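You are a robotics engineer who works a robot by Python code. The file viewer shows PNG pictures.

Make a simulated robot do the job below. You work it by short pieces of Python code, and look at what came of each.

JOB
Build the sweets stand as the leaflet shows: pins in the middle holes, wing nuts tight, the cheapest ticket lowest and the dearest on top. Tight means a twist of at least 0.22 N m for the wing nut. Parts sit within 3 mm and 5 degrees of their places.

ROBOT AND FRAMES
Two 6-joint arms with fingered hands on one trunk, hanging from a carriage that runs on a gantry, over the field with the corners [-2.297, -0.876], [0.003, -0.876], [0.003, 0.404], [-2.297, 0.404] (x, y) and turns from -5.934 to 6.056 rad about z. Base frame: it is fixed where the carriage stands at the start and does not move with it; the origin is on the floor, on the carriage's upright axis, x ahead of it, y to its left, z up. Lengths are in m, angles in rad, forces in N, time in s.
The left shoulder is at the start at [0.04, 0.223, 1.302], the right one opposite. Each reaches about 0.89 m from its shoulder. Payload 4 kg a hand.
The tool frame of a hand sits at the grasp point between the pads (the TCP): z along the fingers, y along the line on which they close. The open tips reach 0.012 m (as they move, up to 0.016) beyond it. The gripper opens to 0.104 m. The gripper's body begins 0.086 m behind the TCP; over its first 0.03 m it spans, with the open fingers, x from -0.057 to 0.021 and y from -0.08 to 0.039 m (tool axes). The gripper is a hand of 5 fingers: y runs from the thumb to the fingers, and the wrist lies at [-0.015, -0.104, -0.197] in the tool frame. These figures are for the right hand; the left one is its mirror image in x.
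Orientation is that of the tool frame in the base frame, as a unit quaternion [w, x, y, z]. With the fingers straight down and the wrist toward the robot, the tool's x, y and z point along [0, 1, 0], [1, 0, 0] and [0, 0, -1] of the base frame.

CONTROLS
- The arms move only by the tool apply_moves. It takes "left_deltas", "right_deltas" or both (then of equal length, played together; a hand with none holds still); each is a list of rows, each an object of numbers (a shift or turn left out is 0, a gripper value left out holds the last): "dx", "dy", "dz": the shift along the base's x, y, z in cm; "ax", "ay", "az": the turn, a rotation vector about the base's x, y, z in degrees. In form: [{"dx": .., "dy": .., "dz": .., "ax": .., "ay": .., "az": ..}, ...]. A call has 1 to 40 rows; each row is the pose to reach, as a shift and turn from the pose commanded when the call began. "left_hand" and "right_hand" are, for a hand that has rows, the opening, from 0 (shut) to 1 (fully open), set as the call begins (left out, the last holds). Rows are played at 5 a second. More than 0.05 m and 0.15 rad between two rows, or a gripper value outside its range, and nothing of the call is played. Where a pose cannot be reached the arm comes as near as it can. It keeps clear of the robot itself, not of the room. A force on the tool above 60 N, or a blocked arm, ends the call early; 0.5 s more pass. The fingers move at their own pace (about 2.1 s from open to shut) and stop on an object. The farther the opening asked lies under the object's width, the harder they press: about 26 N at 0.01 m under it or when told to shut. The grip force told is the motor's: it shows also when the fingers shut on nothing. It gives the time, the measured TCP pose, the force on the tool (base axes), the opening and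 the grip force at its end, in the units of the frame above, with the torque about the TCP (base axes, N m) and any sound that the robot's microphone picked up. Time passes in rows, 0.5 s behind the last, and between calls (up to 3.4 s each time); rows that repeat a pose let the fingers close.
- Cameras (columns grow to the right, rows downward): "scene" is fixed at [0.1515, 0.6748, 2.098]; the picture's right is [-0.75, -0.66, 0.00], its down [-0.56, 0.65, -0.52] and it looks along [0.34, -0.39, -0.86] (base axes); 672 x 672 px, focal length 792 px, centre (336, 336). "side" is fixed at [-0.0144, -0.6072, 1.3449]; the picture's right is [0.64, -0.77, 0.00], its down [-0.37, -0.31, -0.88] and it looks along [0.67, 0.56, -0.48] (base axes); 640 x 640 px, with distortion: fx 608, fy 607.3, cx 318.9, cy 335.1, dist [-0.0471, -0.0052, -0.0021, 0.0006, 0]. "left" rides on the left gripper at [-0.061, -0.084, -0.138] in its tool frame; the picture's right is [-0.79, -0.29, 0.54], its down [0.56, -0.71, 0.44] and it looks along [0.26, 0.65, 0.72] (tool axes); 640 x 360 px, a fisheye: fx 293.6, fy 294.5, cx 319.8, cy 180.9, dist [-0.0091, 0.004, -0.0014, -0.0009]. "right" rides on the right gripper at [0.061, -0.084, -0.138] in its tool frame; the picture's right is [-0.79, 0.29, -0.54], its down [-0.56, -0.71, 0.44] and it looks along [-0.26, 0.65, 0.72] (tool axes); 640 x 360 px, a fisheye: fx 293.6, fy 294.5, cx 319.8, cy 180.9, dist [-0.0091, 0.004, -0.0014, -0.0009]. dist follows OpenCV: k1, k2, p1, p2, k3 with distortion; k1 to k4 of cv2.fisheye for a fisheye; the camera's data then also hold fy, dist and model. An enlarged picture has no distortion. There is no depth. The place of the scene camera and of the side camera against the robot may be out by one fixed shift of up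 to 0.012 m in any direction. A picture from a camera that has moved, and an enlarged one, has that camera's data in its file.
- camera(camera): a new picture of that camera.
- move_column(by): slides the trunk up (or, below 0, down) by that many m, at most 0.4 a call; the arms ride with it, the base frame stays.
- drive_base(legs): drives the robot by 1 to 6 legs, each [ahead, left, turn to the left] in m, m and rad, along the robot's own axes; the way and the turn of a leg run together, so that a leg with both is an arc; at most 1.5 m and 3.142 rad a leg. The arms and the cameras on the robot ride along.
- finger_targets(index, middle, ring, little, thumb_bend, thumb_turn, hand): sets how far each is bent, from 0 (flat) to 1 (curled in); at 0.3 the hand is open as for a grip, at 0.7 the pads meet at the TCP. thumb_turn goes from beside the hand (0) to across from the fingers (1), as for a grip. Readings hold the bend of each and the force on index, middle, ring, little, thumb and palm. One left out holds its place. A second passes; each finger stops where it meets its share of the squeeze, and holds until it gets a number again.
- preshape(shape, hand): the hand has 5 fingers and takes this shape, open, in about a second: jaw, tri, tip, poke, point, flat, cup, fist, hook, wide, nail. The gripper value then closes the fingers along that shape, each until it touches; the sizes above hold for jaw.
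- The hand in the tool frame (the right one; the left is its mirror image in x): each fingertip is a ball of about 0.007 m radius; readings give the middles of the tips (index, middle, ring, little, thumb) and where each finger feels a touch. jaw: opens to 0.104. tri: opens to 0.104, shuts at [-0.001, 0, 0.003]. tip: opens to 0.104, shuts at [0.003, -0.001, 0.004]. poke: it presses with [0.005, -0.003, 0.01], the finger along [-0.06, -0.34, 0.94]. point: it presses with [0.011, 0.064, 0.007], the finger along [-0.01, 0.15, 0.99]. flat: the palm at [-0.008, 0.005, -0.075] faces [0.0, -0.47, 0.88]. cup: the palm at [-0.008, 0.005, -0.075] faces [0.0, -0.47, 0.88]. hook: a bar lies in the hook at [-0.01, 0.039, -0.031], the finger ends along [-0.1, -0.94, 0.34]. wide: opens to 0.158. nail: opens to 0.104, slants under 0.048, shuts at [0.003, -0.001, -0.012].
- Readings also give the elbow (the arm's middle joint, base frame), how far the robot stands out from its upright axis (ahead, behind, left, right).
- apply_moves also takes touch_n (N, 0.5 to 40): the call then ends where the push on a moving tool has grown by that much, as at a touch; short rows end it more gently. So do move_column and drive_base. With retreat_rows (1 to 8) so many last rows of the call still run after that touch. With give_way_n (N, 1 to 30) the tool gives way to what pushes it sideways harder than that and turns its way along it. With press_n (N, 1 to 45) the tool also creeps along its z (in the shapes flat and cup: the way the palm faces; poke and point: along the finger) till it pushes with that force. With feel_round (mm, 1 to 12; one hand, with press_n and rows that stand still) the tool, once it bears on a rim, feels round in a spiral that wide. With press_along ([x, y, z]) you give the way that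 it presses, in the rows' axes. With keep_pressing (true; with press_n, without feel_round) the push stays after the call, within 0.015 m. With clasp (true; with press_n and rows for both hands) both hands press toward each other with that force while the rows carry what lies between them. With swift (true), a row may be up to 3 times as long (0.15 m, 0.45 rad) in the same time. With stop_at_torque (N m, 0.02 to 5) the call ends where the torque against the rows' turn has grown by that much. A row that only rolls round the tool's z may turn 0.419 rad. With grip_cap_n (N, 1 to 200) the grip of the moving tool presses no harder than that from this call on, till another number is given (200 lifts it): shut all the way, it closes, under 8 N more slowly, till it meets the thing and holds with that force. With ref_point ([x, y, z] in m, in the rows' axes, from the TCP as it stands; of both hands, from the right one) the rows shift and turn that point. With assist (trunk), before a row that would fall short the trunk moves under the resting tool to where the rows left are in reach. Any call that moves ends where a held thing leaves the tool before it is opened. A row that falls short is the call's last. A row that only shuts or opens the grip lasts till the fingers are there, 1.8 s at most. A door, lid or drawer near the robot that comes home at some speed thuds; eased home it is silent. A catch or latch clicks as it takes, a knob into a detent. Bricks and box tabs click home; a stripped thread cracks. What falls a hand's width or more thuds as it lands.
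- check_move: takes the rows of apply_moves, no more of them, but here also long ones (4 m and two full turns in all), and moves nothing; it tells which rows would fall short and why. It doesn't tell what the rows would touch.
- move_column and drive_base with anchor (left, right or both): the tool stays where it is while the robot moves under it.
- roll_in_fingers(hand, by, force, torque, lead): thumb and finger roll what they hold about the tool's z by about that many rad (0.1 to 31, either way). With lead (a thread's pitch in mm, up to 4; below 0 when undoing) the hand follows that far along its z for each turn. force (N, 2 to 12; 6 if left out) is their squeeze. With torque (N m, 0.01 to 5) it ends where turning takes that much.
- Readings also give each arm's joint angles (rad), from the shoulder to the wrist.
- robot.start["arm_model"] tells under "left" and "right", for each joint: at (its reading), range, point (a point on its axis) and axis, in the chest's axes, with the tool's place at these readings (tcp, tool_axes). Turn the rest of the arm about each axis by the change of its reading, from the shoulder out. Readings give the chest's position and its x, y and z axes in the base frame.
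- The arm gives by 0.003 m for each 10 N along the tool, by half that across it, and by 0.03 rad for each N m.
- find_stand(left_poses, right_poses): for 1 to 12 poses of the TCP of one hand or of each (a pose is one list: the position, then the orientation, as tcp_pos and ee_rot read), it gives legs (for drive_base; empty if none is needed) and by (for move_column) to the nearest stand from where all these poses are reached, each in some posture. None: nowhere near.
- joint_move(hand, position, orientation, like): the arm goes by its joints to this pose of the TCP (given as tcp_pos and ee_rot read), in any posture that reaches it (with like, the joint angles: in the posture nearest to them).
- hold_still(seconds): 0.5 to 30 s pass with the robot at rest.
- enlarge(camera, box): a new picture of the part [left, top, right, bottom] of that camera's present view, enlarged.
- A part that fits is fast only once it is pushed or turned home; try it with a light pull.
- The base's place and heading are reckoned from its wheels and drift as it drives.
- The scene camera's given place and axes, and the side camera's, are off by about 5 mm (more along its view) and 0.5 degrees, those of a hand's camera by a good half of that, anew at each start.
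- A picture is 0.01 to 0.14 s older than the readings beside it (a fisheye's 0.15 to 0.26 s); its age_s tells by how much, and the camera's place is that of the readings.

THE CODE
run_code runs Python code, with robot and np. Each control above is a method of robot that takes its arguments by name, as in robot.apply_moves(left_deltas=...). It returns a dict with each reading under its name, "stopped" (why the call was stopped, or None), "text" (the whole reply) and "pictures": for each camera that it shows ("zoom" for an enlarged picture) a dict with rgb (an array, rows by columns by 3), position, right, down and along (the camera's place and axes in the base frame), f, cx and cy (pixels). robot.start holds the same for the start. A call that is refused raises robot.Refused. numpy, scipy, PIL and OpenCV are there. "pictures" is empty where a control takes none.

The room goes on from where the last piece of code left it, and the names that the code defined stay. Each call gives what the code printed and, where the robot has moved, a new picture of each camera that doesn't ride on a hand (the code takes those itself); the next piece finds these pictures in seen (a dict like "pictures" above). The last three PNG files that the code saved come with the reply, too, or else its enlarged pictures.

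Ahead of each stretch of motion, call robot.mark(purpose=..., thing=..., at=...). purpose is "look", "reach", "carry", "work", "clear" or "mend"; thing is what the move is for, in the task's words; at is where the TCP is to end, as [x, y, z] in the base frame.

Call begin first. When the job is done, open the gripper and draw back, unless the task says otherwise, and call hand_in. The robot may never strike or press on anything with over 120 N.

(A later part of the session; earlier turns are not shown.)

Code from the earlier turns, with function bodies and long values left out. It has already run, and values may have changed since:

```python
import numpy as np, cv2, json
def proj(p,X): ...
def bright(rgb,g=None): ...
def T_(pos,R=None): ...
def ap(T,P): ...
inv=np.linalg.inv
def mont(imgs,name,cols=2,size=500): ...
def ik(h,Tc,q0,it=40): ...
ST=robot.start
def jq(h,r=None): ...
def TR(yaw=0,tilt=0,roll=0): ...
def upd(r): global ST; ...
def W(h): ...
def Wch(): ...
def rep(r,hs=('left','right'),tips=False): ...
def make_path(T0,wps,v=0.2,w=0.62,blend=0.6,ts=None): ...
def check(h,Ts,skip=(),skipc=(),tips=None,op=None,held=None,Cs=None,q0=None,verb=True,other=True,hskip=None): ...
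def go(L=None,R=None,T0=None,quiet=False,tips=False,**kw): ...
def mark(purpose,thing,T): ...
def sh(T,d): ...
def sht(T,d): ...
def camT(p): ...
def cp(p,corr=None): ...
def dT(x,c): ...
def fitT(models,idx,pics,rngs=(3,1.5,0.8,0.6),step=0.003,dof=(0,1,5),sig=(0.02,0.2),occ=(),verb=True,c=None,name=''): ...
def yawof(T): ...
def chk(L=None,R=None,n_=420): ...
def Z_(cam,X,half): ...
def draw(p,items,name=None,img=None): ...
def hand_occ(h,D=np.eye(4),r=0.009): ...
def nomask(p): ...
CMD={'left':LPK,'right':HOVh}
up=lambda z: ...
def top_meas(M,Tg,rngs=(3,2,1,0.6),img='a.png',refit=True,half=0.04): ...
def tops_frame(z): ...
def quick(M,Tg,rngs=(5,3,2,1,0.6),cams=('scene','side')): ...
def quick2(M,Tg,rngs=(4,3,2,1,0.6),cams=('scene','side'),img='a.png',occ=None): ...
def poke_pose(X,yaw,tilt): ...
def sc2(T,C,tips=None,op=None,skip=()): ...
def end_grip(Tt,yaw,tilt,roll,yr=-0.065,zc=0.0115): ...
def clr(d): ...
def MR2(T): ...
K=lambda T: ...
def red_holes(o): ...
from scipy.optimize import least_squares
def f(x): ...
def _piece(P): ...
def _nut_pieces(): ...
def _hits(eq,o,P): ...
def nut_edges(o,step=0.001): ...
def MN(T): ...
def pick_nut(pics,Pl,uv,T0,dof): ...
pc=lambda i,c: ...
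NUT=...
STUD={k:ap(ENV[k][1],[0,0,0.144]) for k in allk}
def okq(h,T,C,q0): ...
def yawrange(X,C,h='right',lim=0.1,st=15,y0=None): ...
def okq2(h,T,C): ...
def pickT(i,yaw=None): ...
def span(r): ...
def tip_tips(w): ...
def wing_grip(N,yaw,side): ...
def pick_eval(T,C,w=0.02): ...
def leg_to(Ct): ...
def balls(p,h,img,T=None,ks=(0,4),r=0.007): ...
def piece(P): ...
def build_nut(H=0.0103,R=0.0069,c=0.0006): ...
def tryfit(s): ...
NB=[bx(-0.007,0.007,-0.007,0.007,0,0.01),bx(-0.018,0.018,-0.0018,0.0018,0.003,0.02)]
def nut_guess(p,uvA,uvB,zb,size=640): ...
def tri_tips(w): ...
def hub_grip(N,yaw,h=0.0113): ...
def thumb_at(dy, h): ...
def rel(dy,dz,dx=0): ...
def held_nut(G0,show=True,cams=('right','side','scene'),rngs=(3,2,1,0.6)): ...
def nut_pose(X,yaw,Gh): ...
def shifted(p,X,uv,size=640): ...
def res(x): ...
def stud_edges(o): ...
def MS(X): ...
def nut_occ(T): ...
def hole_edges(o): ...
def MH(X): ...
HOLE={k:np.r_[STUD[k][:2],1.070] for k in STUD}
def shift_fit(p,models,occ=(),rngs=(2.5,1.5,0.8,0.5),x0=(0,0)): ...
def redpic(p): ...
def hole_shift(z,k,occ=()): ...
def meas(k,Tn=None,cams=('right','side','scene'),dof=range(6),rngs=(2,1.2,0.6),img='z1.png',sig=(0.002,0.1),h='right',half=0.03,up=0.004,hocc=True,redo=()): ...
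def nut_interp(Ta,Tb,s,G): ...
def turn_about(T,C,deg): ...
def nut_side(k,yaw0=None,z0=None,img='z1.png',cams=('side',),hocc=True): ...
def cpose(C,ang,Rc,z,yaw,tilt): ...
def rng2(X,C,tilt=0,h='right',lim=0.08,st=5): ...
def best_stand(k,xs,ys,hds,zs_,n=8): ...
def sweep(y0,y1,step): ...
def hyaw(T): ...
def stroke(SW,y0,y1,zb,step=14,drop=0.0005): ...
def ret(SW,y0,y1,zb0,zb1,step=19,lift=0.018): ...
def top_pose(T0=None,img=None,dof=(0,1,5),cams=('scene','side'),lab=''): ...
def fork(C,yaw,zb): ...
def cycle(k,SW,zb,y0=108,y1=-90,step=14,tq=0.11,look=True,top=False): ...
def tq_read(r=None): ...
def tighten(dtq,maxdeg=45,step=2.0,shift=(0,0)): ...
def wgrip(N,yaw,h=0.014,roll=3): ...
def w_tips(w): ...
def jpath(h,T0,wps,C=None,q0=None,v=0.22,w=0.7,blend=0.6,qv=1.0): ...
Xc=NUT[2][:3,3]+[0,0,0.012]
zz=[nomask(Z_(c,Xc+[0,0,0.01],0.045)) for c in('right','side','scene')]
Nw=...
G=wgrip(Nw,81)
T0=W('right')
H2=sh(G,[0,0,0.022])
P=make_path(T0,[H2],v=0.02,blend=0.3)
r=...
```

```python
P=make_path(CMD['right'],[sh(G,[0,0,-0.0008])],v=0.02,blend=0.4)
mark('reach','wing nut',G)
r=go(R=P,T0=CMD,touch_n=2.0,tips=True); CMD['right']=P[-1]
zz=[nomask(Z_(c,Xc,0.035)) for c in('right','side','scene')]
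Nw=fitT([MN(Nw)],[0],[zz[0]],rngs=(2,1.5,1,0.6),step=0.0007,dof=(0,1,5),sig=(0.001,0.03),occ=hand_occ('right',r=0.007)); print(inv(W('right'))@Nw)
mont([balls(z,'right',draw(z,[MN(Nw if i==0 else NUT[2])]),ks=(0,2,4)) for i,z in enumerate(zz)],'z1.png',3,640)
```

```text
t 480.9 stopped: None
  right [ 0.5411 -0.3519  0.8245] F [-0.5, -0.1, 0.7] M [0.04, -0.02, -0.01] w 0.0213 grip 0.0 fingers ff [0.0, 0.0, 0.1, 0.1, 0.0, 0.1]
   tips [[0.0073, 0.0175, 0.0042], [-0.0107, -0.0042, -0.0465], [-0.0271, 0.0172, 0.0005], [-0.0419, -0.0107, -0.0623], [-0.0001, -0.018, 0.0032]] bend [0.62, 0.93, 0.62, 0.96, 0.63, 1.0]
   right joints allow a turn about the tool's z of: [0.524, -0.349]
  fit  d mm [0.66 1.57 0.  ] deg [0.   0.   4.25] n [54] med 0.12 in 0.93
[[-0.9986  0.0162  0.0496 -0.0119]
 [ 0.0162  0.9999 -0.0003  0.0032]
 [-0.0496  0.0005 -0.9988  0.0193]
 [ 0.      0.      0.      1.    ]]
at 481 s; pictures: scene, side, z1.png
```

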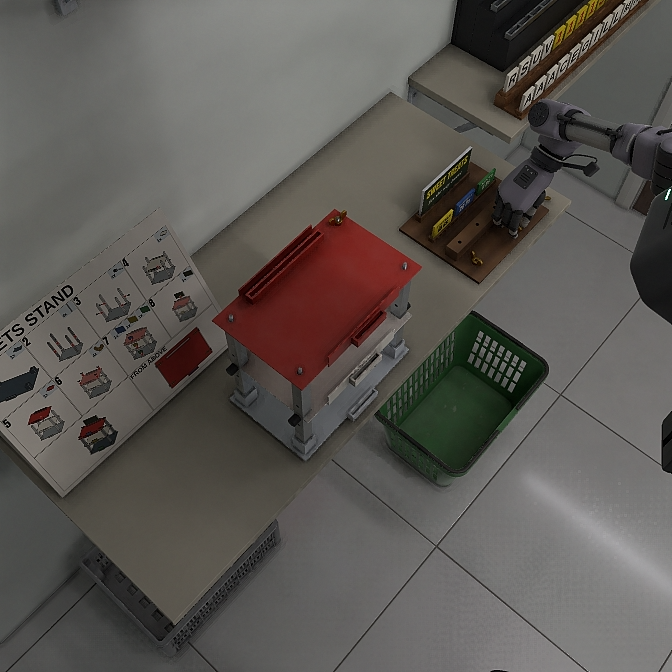

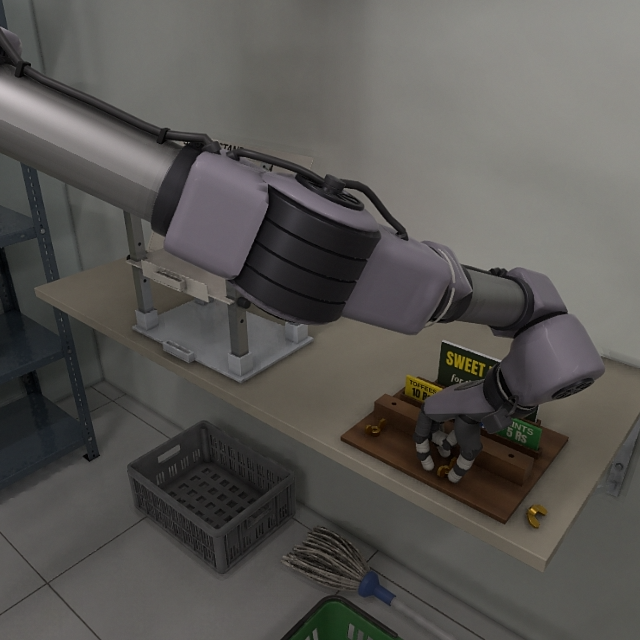

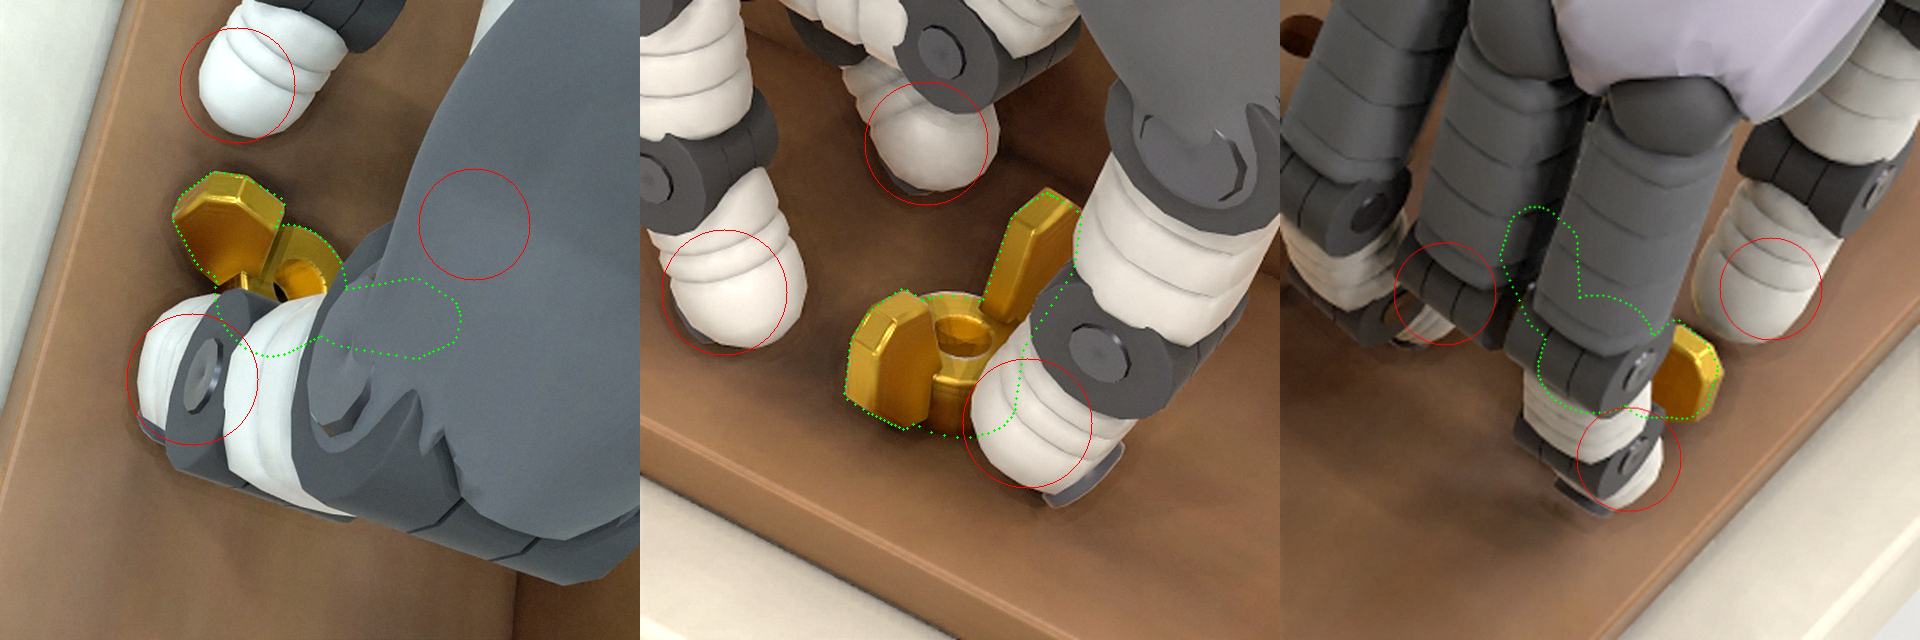

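```python
G1=sh(sht(CMD['right'],[0,0.0008,0]),[0,0,-0.0018])
go(R=[G1],T0=CMD,quiet=True); CMD['right']=G1
r=upd(robot.finger_targets(hand='right',index=0.705,ring=0.692,thumb_bend=0.71)); rep(r,['right'],True)
zz=[nomask(Z_(c,Xc,0.035)) for c in('right','side','scene')]
mont([balls(z,'right',draw(z,[MN(Nw if i==0 else NUT[2])]),ks=(0,2,4)) for i,z in enumerate(zz)],'z1.png',3,640)
```

```text
t 482.7 stopped: None
  right [ 0.5435 -0.3496  0.8219] F [0.5, 0.5, 1.0] M [0.0, -0.02, 0.01] w 0.0024 grip 1.9 fingers ff [1.3, 0.0, 0.1, 0.0, 1.5, 0.0]
   tips [[0.0063, 0.0095, 0.0054], [-0.0107, -0.0042, -0.0465], [-0.027, 0.0095, 0.001], [-0.0419, -0.0107, -0.0623], [0.0011, -0.0081, 0.0032]] bend [0.66, 0.93, 0.69, 0.96, 0.71, 1.0]
   right_touch: [[0.0058, 0.004, 0.0054], -, -, -, [0.0013, -0.0009, 0.0026]]
at 483 s; pictures: scene, side, z1.png
```

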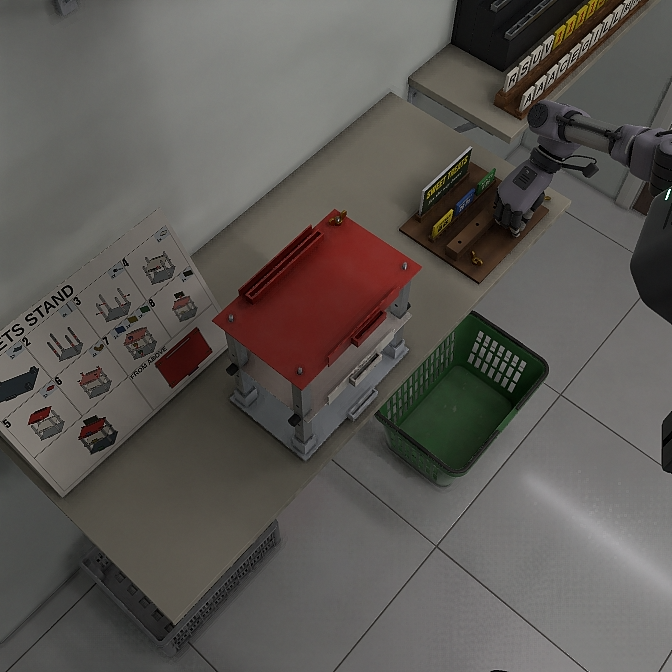

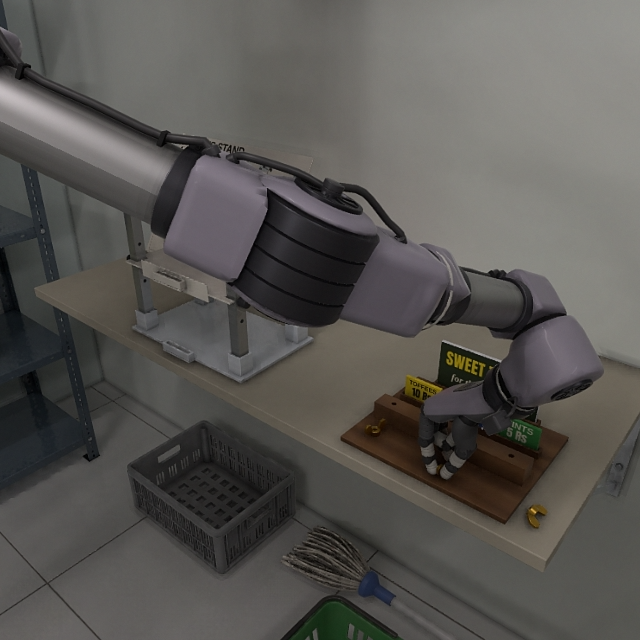

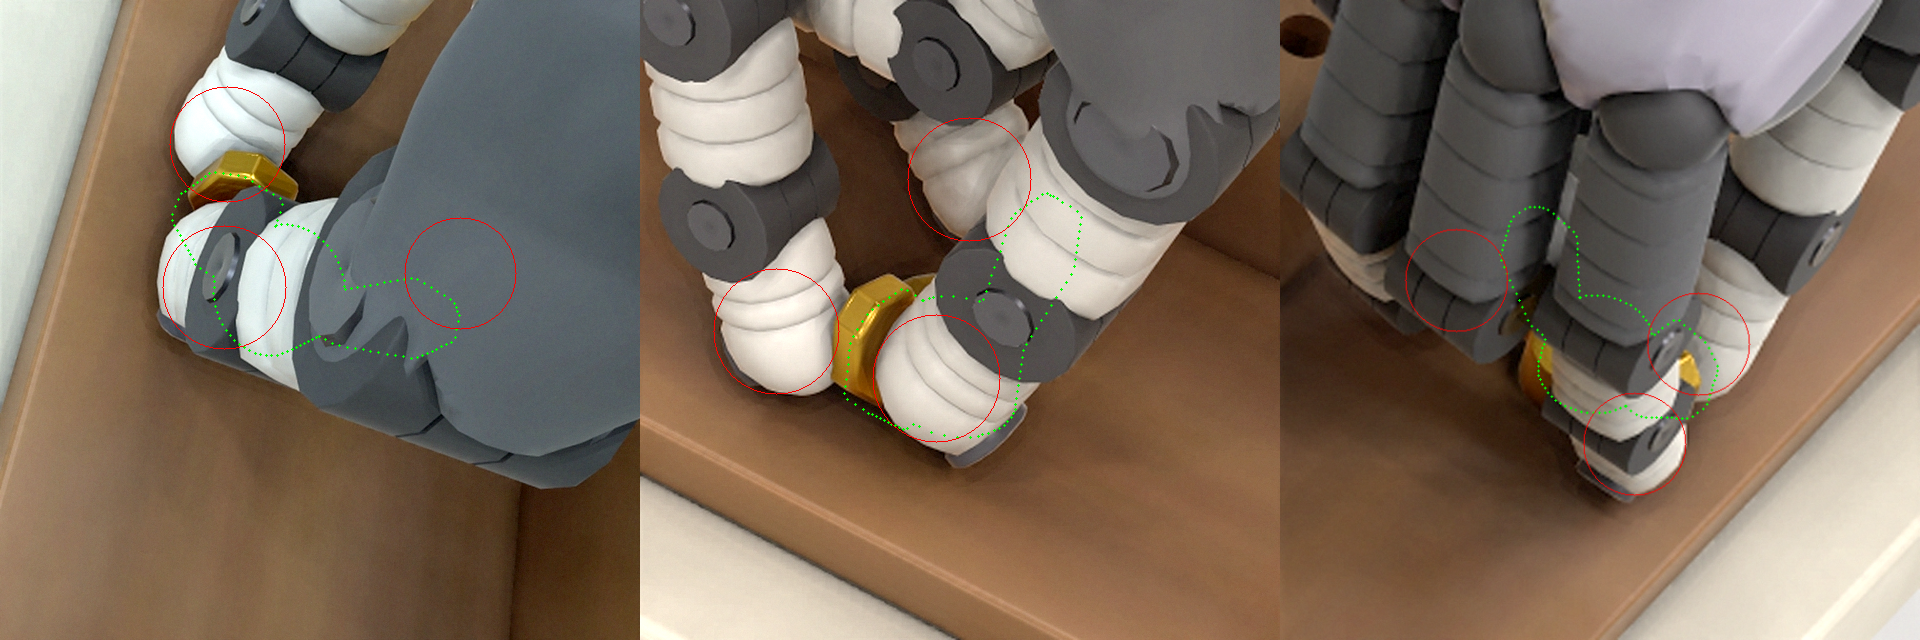

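```python
r=upd(robot.finger_targets(hand='right',index=0.72,ring=0.712,thumb_bend=0.725)); rep(r,['right'],True)
zz=[nomask(Z_(c,Xc,0.028)) for c in('right','side','scene')]
mont([bright(z['rgb']) for i,z in enumerate(zz)],'z1.png',3,640)
```

```text
t 483.6 stopped: None
  right [ 0.5434 -0.3496  0.8216] F [-0.7, 0.2, 1.1] M [0.03, -0.01, 0.04] w 0.002 grip 5.3 fingers ff [3.5, 0.1, 1.2, 0.0, 4.9, 0.0]
   tips [[0.0056, 0.0127, 0.0049], [-0.0107, -0.0042, -0.0465], [-0.0263, 0.005, -0.0019], [-0.0419, -0.0107, -0.0623], [0.0034, -0.0049, 0.0009]] bend [0.65, 0.93, 0.72, 0.96, 0.73, 1.0]
   right_touch: [[0.0084, 0.0064, 0.0048], -, [-0.0247, -0.001, -0.0028], -, [0.0008, 0.0003, 0.0036]]
at 484 s; pictures: scene, side, z1.png
```

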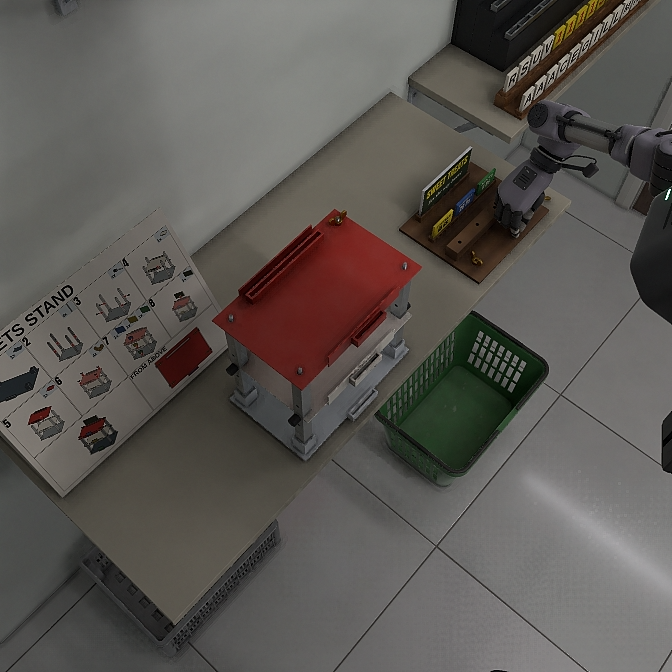

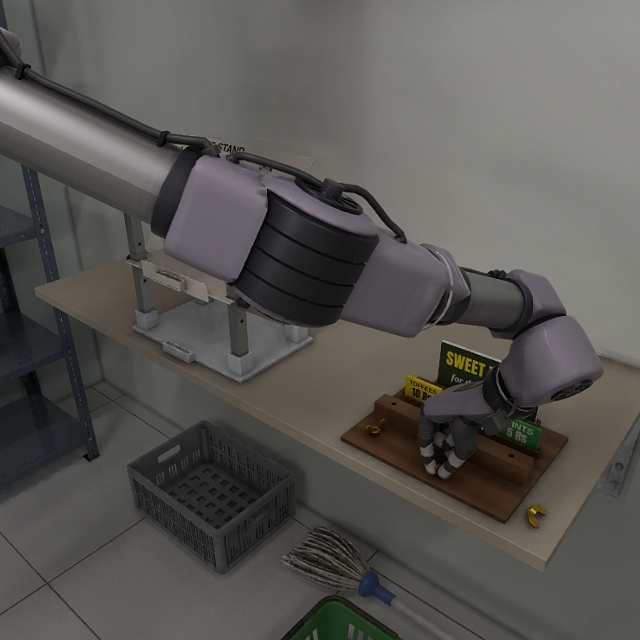

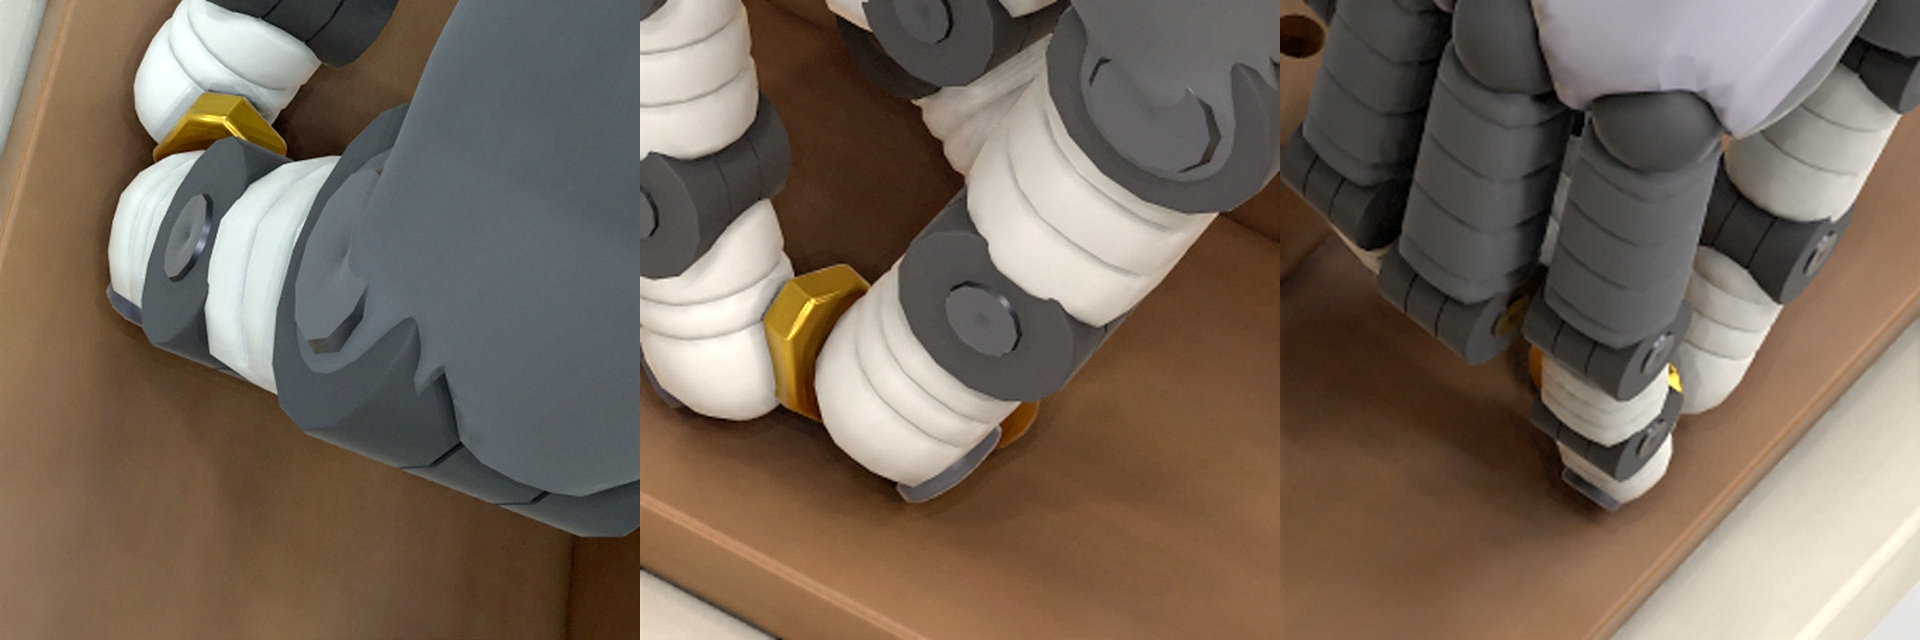

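```python
S=STUD['P--']
mark('carry','wing nut',T_(S+[0,0,0.012]))
T0=CMD['right']; P=[sh(T0,[0,0,z_]) for z_ in(0.003,0.009,0.017,0.025,0.03)]
r=go(R=P,T0=CMD,tips=True); CMD['right']=P[-1]
Xc=ap(W('right'),[-0.008,0,0.008])
zz=[nomask(Z_(c,Xc,0.028)) for c in('right','side','scene')]
mont([bright(z['rgb']) for i,z in enumerate(zz)],'z1.png',3,640)
```

```text
t 485.2 stopped: None
  right [ 0.5427 -0.3494  0.8527] F [-0.1, 0.0, 0.7] M [0.0, -0.04, -0.01] w 0.0019 grip 4.5 fingers ff [3.7, 0.0, 1.0, 0.1, 4.9, 0.0]
   tips [[0.0056, 0.0127, 0.0049], [-0.0107, -0.0042, -0.0465], [-0.0263, 0.005, -0.0019], [-0.0419, -0.0107, -0.0623], [0.0033, -0.0038, 0.0008]] bend [0.65, 0.93, 0.71, 0.96, 0.73, 1.0]
   right_touch: [[0.0078, 0.0066, 0.0043], -, [-0.0255, -0.0006, -0.0035], -, [0.0009, 0.0005, 0.0026]] | right joints allow a turn about the tool's z of: [0.349, -0.698]
at 485 s; pictures: scene, side, z1.png
```

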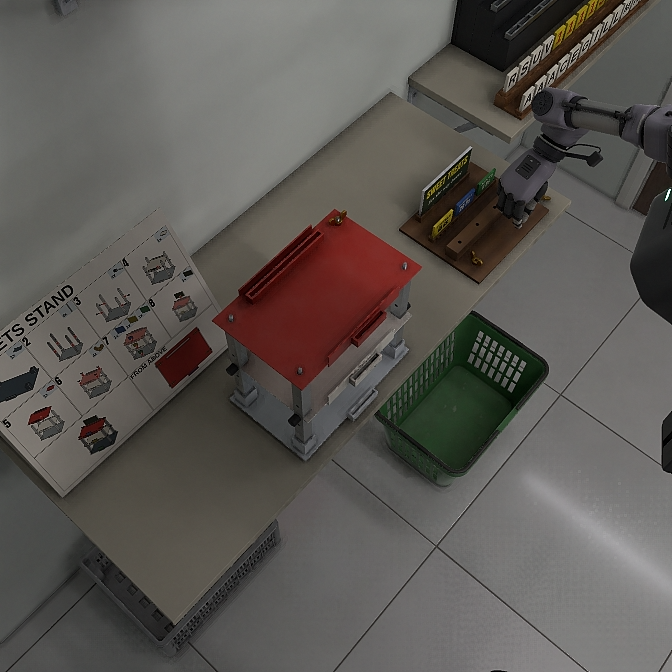

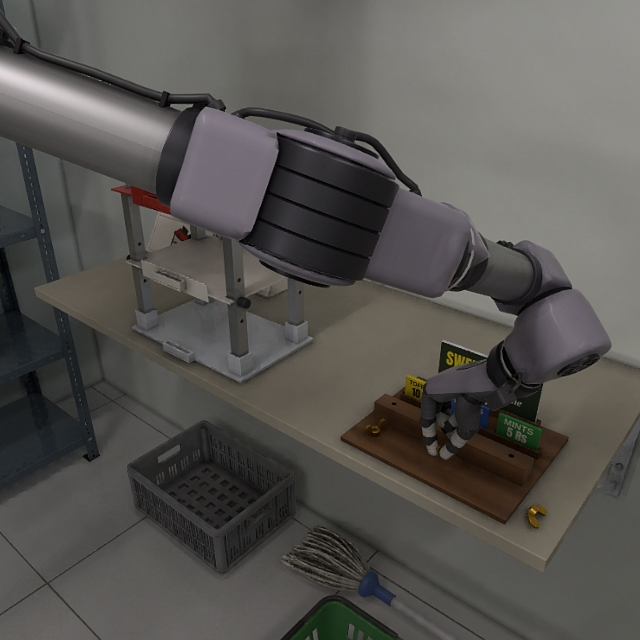

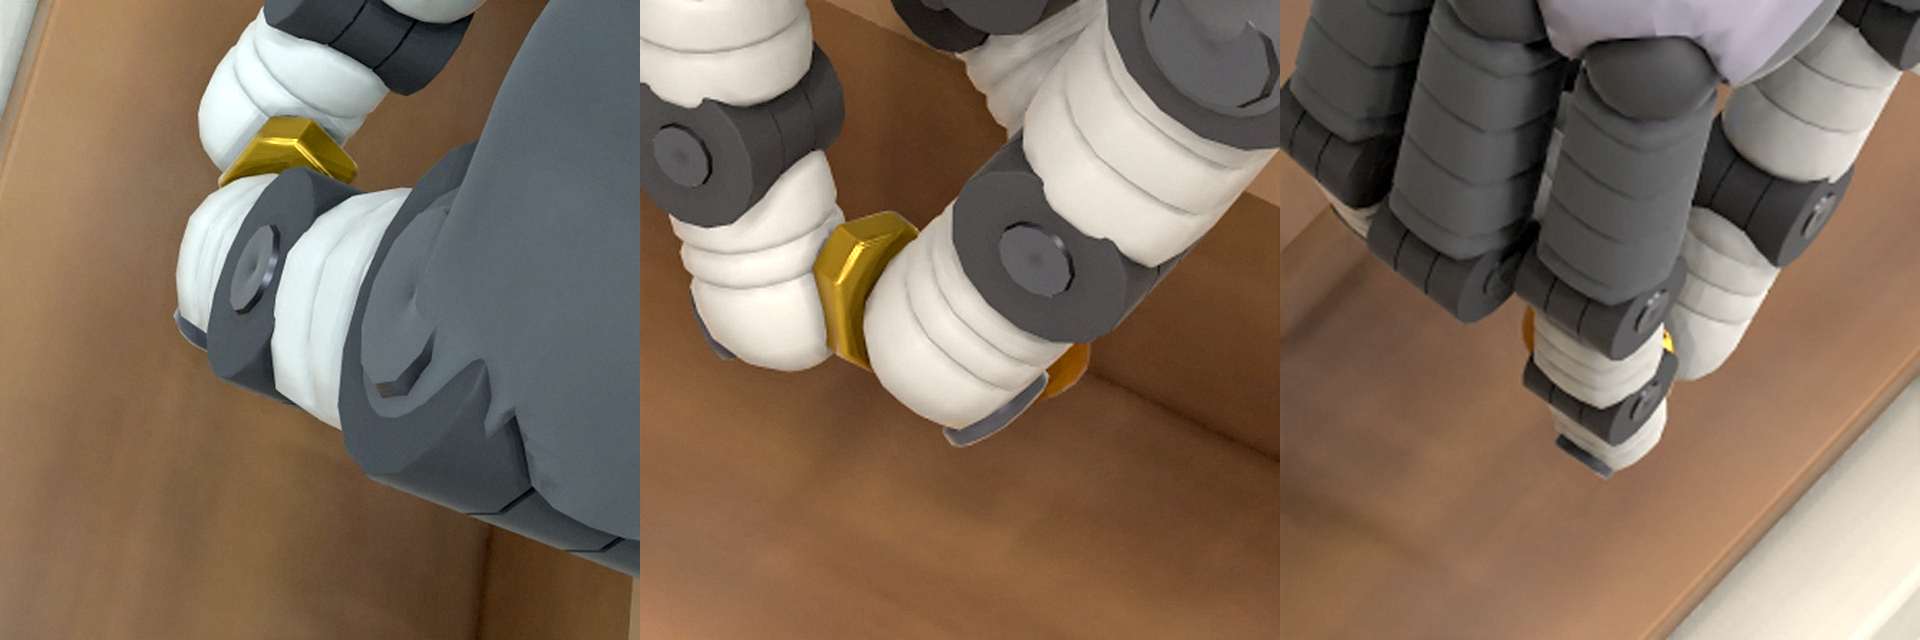

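```python
def gh_from(ex,n,pA,rA=0.0135,zA=0.0145):
    ex=np.array(ex,float); ex/=np.linalg.norm(ex); n=np.array(n,float); n-=ex*(n@ex); n/=np.linalg.norm(n); up=np.cross(n,ex)
    if up[2]>0: up=-up
    return T_(np.array(pA)-ex*rA-up*zA,np.c_[ex,np.cross(up,ex),up])
Gh=gh_from([0.975,0.215,0.05],[-0.215,0.955,0.2],[0.0045,0.0035,0.0035])
Tg=fitT([MN(W('right')@Gh)],[0],[zz[0]],rngs=(2,1.2,0.6),step=0.0006,dof=range(6),sig=(0.001,0.06),occ=hand_occ('right',r=0.007)[2:]); Gh=inv(W('right'))@Tg; print(Gh)
mont([draw(zz[0],[MN(Tg)]),draw(zz[1],[MN(sh(Tg,[0.0025,0,0]))]),draw(zz[2],[MN(sh(Tg,[0.0025,0,0]))])],'z1.png',3,640)
dz=1.615-Wch()[2,3]; Cn=sh(Wch(),[0,0,dz]); Tu=sh(CMD['right'],[0,0,dz])
HV=nut_pose(S+[0,0,0.014],118,Gh); print(HV)
q0=ik('right',inv(Cn)@Tu,jq('right'),50)[0]
P=jpath('right',Tu,[T_([0.56,-0.2,1.145],TR(95)),nut_pose(S+[0,-0.04,0.035],114,Gh),HV],C=Cn,q0=q0,v=0.2)
q=check('right',P,Cs=Cn,q0=q0,held=(NB,Gh))
check('right',[nut_pose(S+[0,0,-0.008],y,Gh) for y in np.arange(118,-10,-8)],Cs=Cn,q0=q,skip=('P--',))
print(rng2(S+[0,0,0.01],Cn))
```

```text
fit  d mm [-0.3  -0.16 -1.26] deg [-0.63  7.25  2.96] n [13] med 0.09 in 0.95
[[ 0.9839  0.1452 -0.1041 -0.0085]
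 [ 0.1667 -0.956   0.2415 -0.0026]
 [-0.0644 -0.2549 -0.9648  0.0183]
 [ 0.      0.      0.      1.    ]]
[[-0.8841 -0.4668 -0.0214  0.5488]
 [-0.4556  0.8507  0.2621  0.0274]
 [-0.1041  0.2415 -0.9648  1.1129]
 [ 0.      0.      0.      1.    ]]
  right 13 rows; margin 0.43 maxdq 0.12 clear (0.0236, 'P--', 't4', 12) self (0.336, 'upper', 'upper', 0) held (0.0144, 'P--', 12) q [ 0.18  0.58  1.42  1.47 -1.58 -1.65]
  right 16 rows; margin 0.35 maxdq 0.22 clear (0.0114, 'red', 't4', 0) self (0.3359, 'upper', 'upper', 15) held (9,) q [-0.16 -0.05  1.66 -0.72 -0.83  0.79]
(-100, 140)
at 485 s; pictures: z1.png
```

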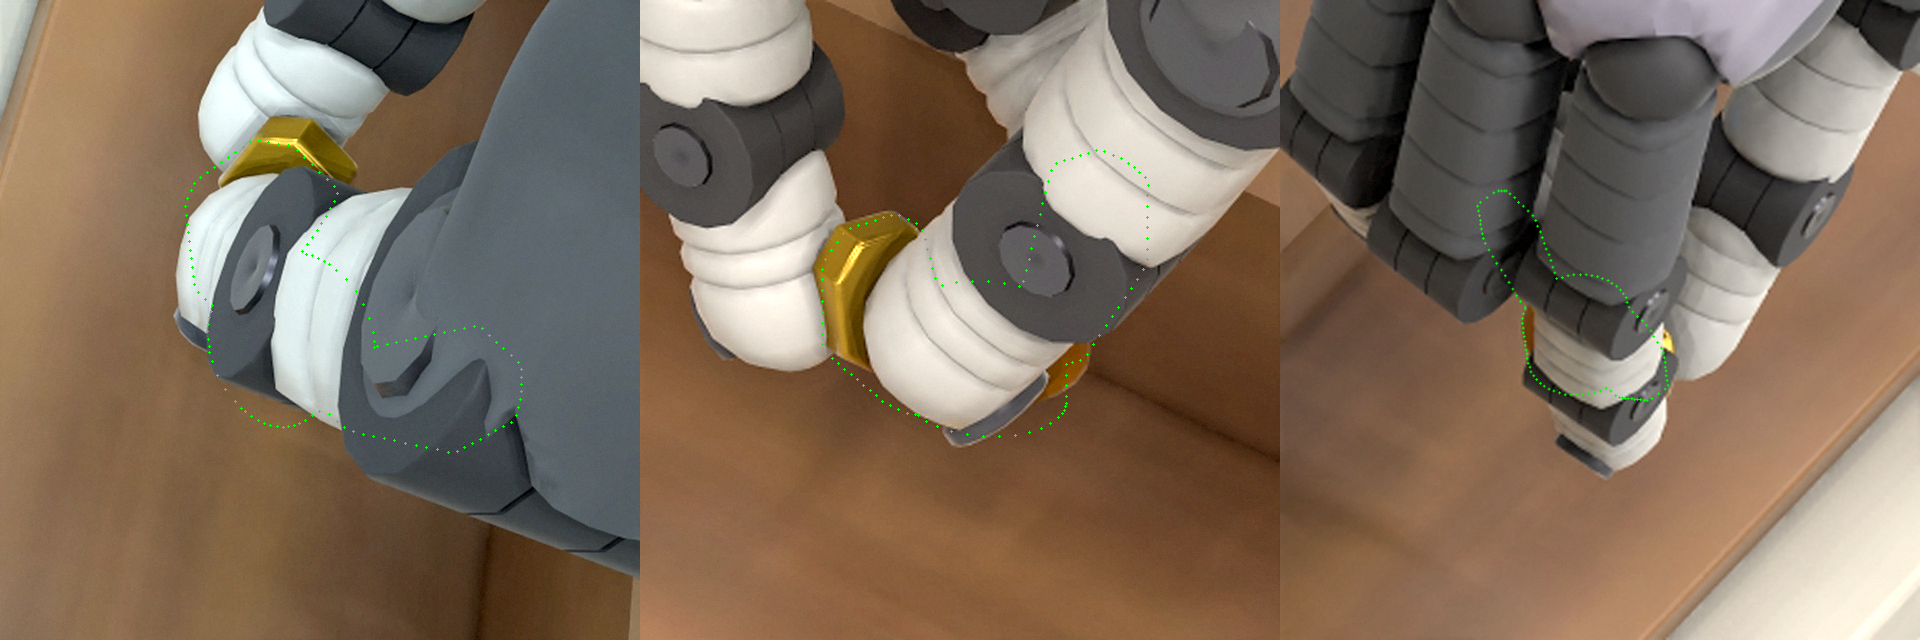

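```python
r=upd(robot.move_column(by=round(float(dz),4))); rep(r,['right'],True)
Xc=ap(W('right'),[-0.008,0,0.008])
zz=[Z_(c,Xc,0.028) for c in('right','side','scene')]; zz=[nomask(z) for z in zz if z is not None]
mont([draw(z,[MN(W('right')@Gh)]) for i,z in enumerate(zz)],'z1.png',3,640)
```

```text
t 489.4 stopped: None
  right [ 0.5422 -0.3506  1.1467] F [-0.3, 0.4, -0.1] M [0.02, -0.02, 0.03] w 0.0019 grip 4.4 fingers ff [3.6, 0.0, 1.1, 0.1, 4.9, 0.0]
   tips [[0.0056, 0.0127, 0.0049], [-0.0107, -0.0042, -0.0465], [-0.0263, 0.005, -0.0019], [-0.0419, -0.0107, -0.0623], [0.0033, -0.0038, 0.0008]] bend [0.65, 0.93, 0.71, 0.96, 0.73, 1.0]
   right_touch: [[0.0083, 0.0071, 0.0052], -, [-0.0249, -0.001, -0.0031], -, [0.0008, -0.0009, 0.002]]
at 489 s; pictures: scene, side, z1.png
```

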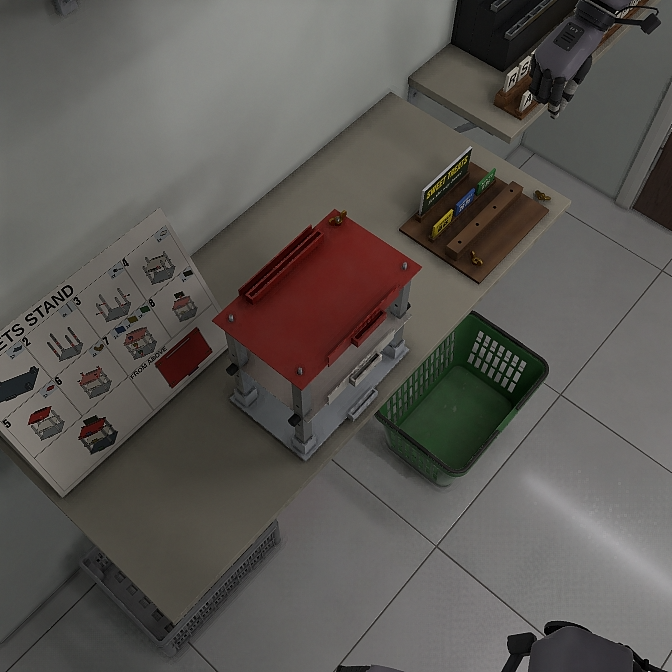

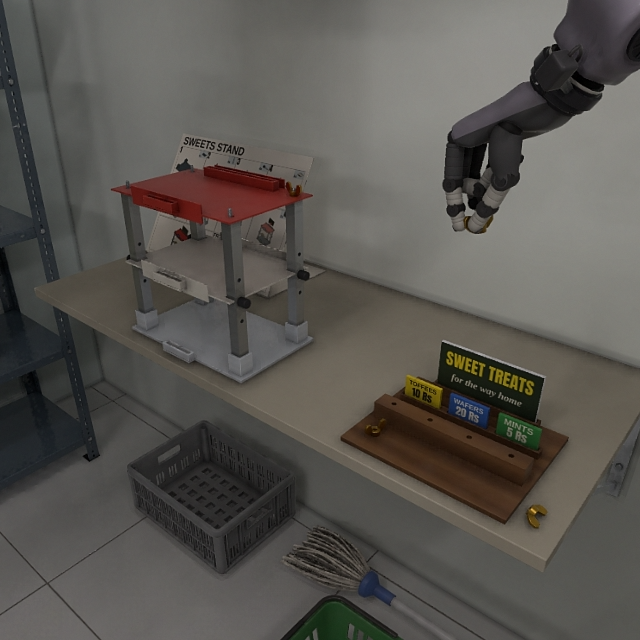

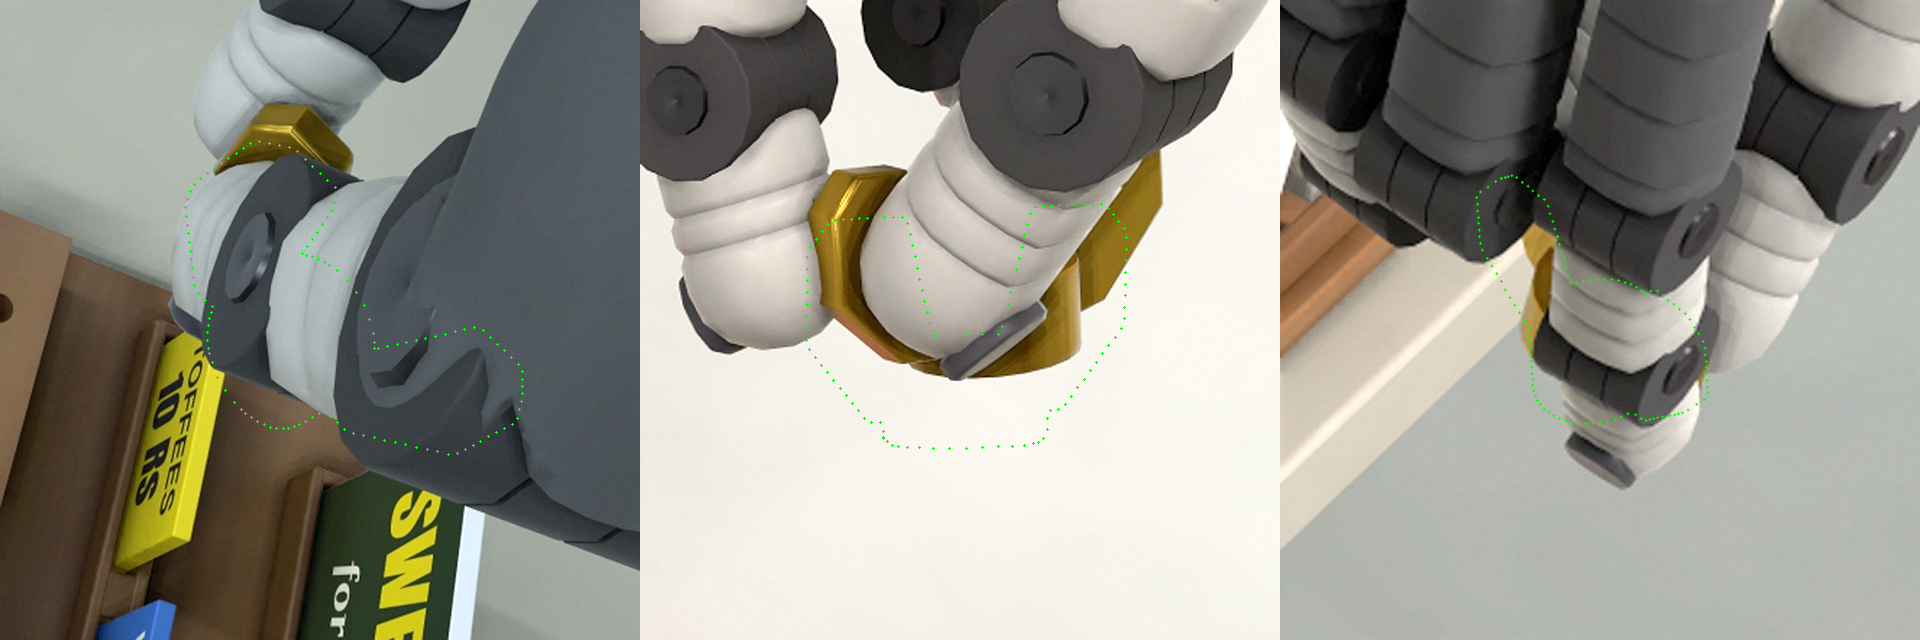

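```python
t=0.0015
Pl=[np.array([[0.0178,-t,0.0094],[0.0178,-t,0.0175],[0.0151,-t,0.02],[0.0093,-t,0.02],[0.0093,t,0.02]]),
    np.array([[0.0178,-t,0.0175],[0.0151,-t,0.02],[0.0093,-t,0.02],[0.0178,-t,0.0094],[-0.0178,t,0.0094],[-0.0103,t,0.0024]])]
uv=[np.array([[215,168],[266,104],[311,108],[351,152],[352,172]]),np.array([[169,215],[193,172],[248,166],[182,302],[523,207],[465,302]])]
def joint_pick(pics,Pl,uv,T0,sigs):
    def f(x):
        T=dT(x[:6],T0[:3,3])@T0; out=[]
        for i,(p,P_,u) in enumerate(zip(pics,Pl,uv)):
            d=x[6+3*i:9+3*i]; out+=[((proj(cp(p),ap(T,P_)+d)*640/p['rgb'].shape[0]-u)/3).ravel(),d/sigs[i]]
        return np.concatenate(out)
    s=least_squares(f,np.zeros(6+3*len(pics)),x_scale=[.001]*3+[.02]*3+[.001]*3*len(pics)); print('  res',np.round(s.fun,1),'d',np.round(s.x[6:]*1000,1))
    T=dT(s.x[:6],T0[:3,3])@T0; out=[]
    for i,p in enumerate(pics): p=dict(p); Tc=camT(cp(p)); Tc[:3,3]-=s.x[6+3*i:9+3*i]; p['Tw']=Tc; out.append(p)
    return T,out
Tg,pp=joint_pick(zz[:2],Pl,uv,W('right')@Gh,(0.0003,0.002))
Tg=fitT([MN(Tg)],[0],pp,rngs=(0.8,0.5),step=0.0006,dof=range(6),sig=(0.0007,0.04),occ=hand_occ('right',r=0.007)[2:]); Gh=inv(W('right'))@Tg; print(Gh)
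mont([draw(z,[MN(Tg)]) for z in pp+[zz[2]]],'z1.png',3,640)
```

```text
res [ 1.  -1.6 -0.1  1.4 -1.8  0.7  2.3 -0.1 -1.5 -0.4 -0.   0.   0.1  0.7 -1.1 -0.6  1.2 -1.6 -2.1  1.   0.8 -0.4 -0.1  0.9  1.2  0.2 -0.3 -0.8] d [-0.   0.   0.   0.4 -0.7 -1.6]
  fit  d mm [-0.31 -0.17  0.26] deg [ 0.11 -0.58 -0.98] n [14, 14] med 0.08 in 0.94
[[ 0.9652  0.2493  0.0791 -0.0089]
 [ 0.2148 -0.9282  0.3037 -0.0046]
 [ 0.1491 -0.2761 -0.9495  0.0086]
 [ 0.      0.      0.      1.    ]]
at 489 s; pictures: z1.png
```

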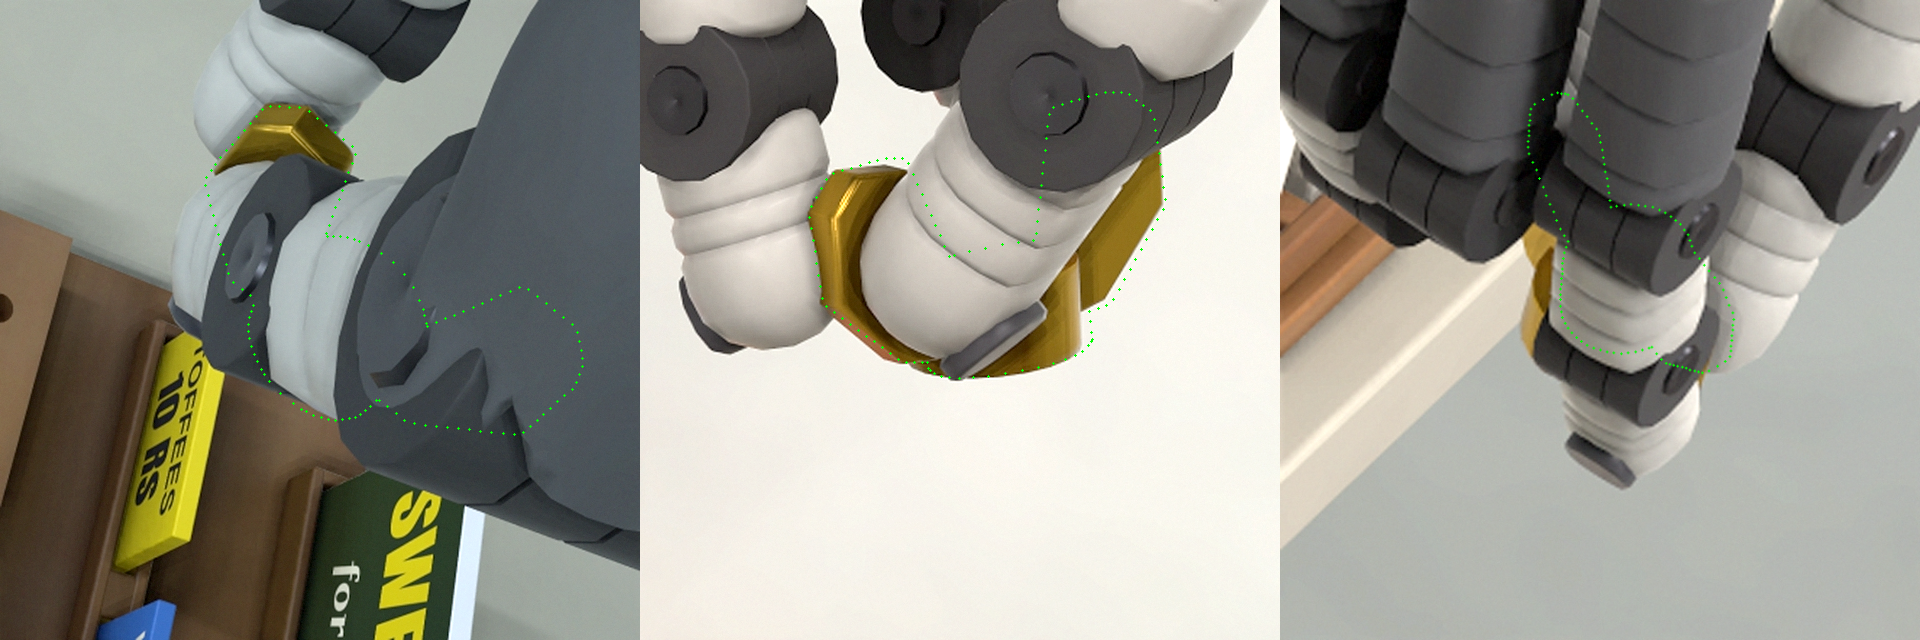

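```python
VIEW1=[(pp[1],W('right').copy())]
Gh=gh_from([0.968,0.215,0.12],[-0.215,0.95,0.24],[0.0045,0.0035,0.0035],zA=0.0095); print(Gh)
T0=W('right'); HV=nut_pose(S+[0,0,0.012],122,Gh)
P=jpath('right',T0,[T_([0.56,-0.2,1.145],TR(95,4)),nut_pose(S+[0,-0.04,0.035],116,Gh),HV],v=0.2)
q=check('right',P,held=(NB,Gh)); ok=chk(R=P)
if ok and q is not None:
    r=go(R=P,T0={'right':T0},tips=True); CMD['right']=P[-1]
    zz=[nomask(Z_(c,S+[0,0,0.012],0.03)) for c in('right','side','scene')]
    mont([draw(z,[MN(W('right')@Gh),MH(HOLE['P--']),MS(S)]) for i,z in enumerate(zz)],'z1.png',3,640)
```

```text
[[ 0.9691  0.2385  0.0623 -0.0092]
 [ 0.2153 -0.9419  0.2577 -0.0019]
 [ 0.1201 -0.2363 -0.9642  0.011 ]
 [ 0.      0.      0.      1.    ]]
  right 13 rows; margin 0.20 maxdq 0.11 clear (0.0162, 'P--', 't4', 12) self (0.336, 'upper', 'upper', 0) held (0.0124, 'P--', 12) q [ 0.37  0.49  1.16  1.34 -1.81 -1.68]
  check_move: every row is in reach
t 492.5 stopped: None
  right [0.5516 0.0284 1.1048] F [0.3, 0.8, 0.4] M [0.01, 0.01, 0.02] w 0.0018 grip 5.1 fingers ff [3.5, 0.0, 1.2, 0.0, 5.1, 0.0]
   tips [[0.0056, 0.0127, 0.0049], [-0.0107, -0.0042, -0.0465], [-0.0263, 0.005, -0.0019], [-0.0419, -0.0107, -0.0623], [0.0033, -0.0038, 0.0008]] bend [0.64, 0.93, 0.71, 0.96, 0.73, 1.0]
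   right_touch: [[0.008, 0.007, 0.0055], -, [-0.0244, -0.0006, -0.0036], -, [0.0009, 0.0012, 0.0029]] | right joints allow a turn about the tool's z of: [3.665, -0.349]
at 493 s; pictures: scene, side, z1.png
```

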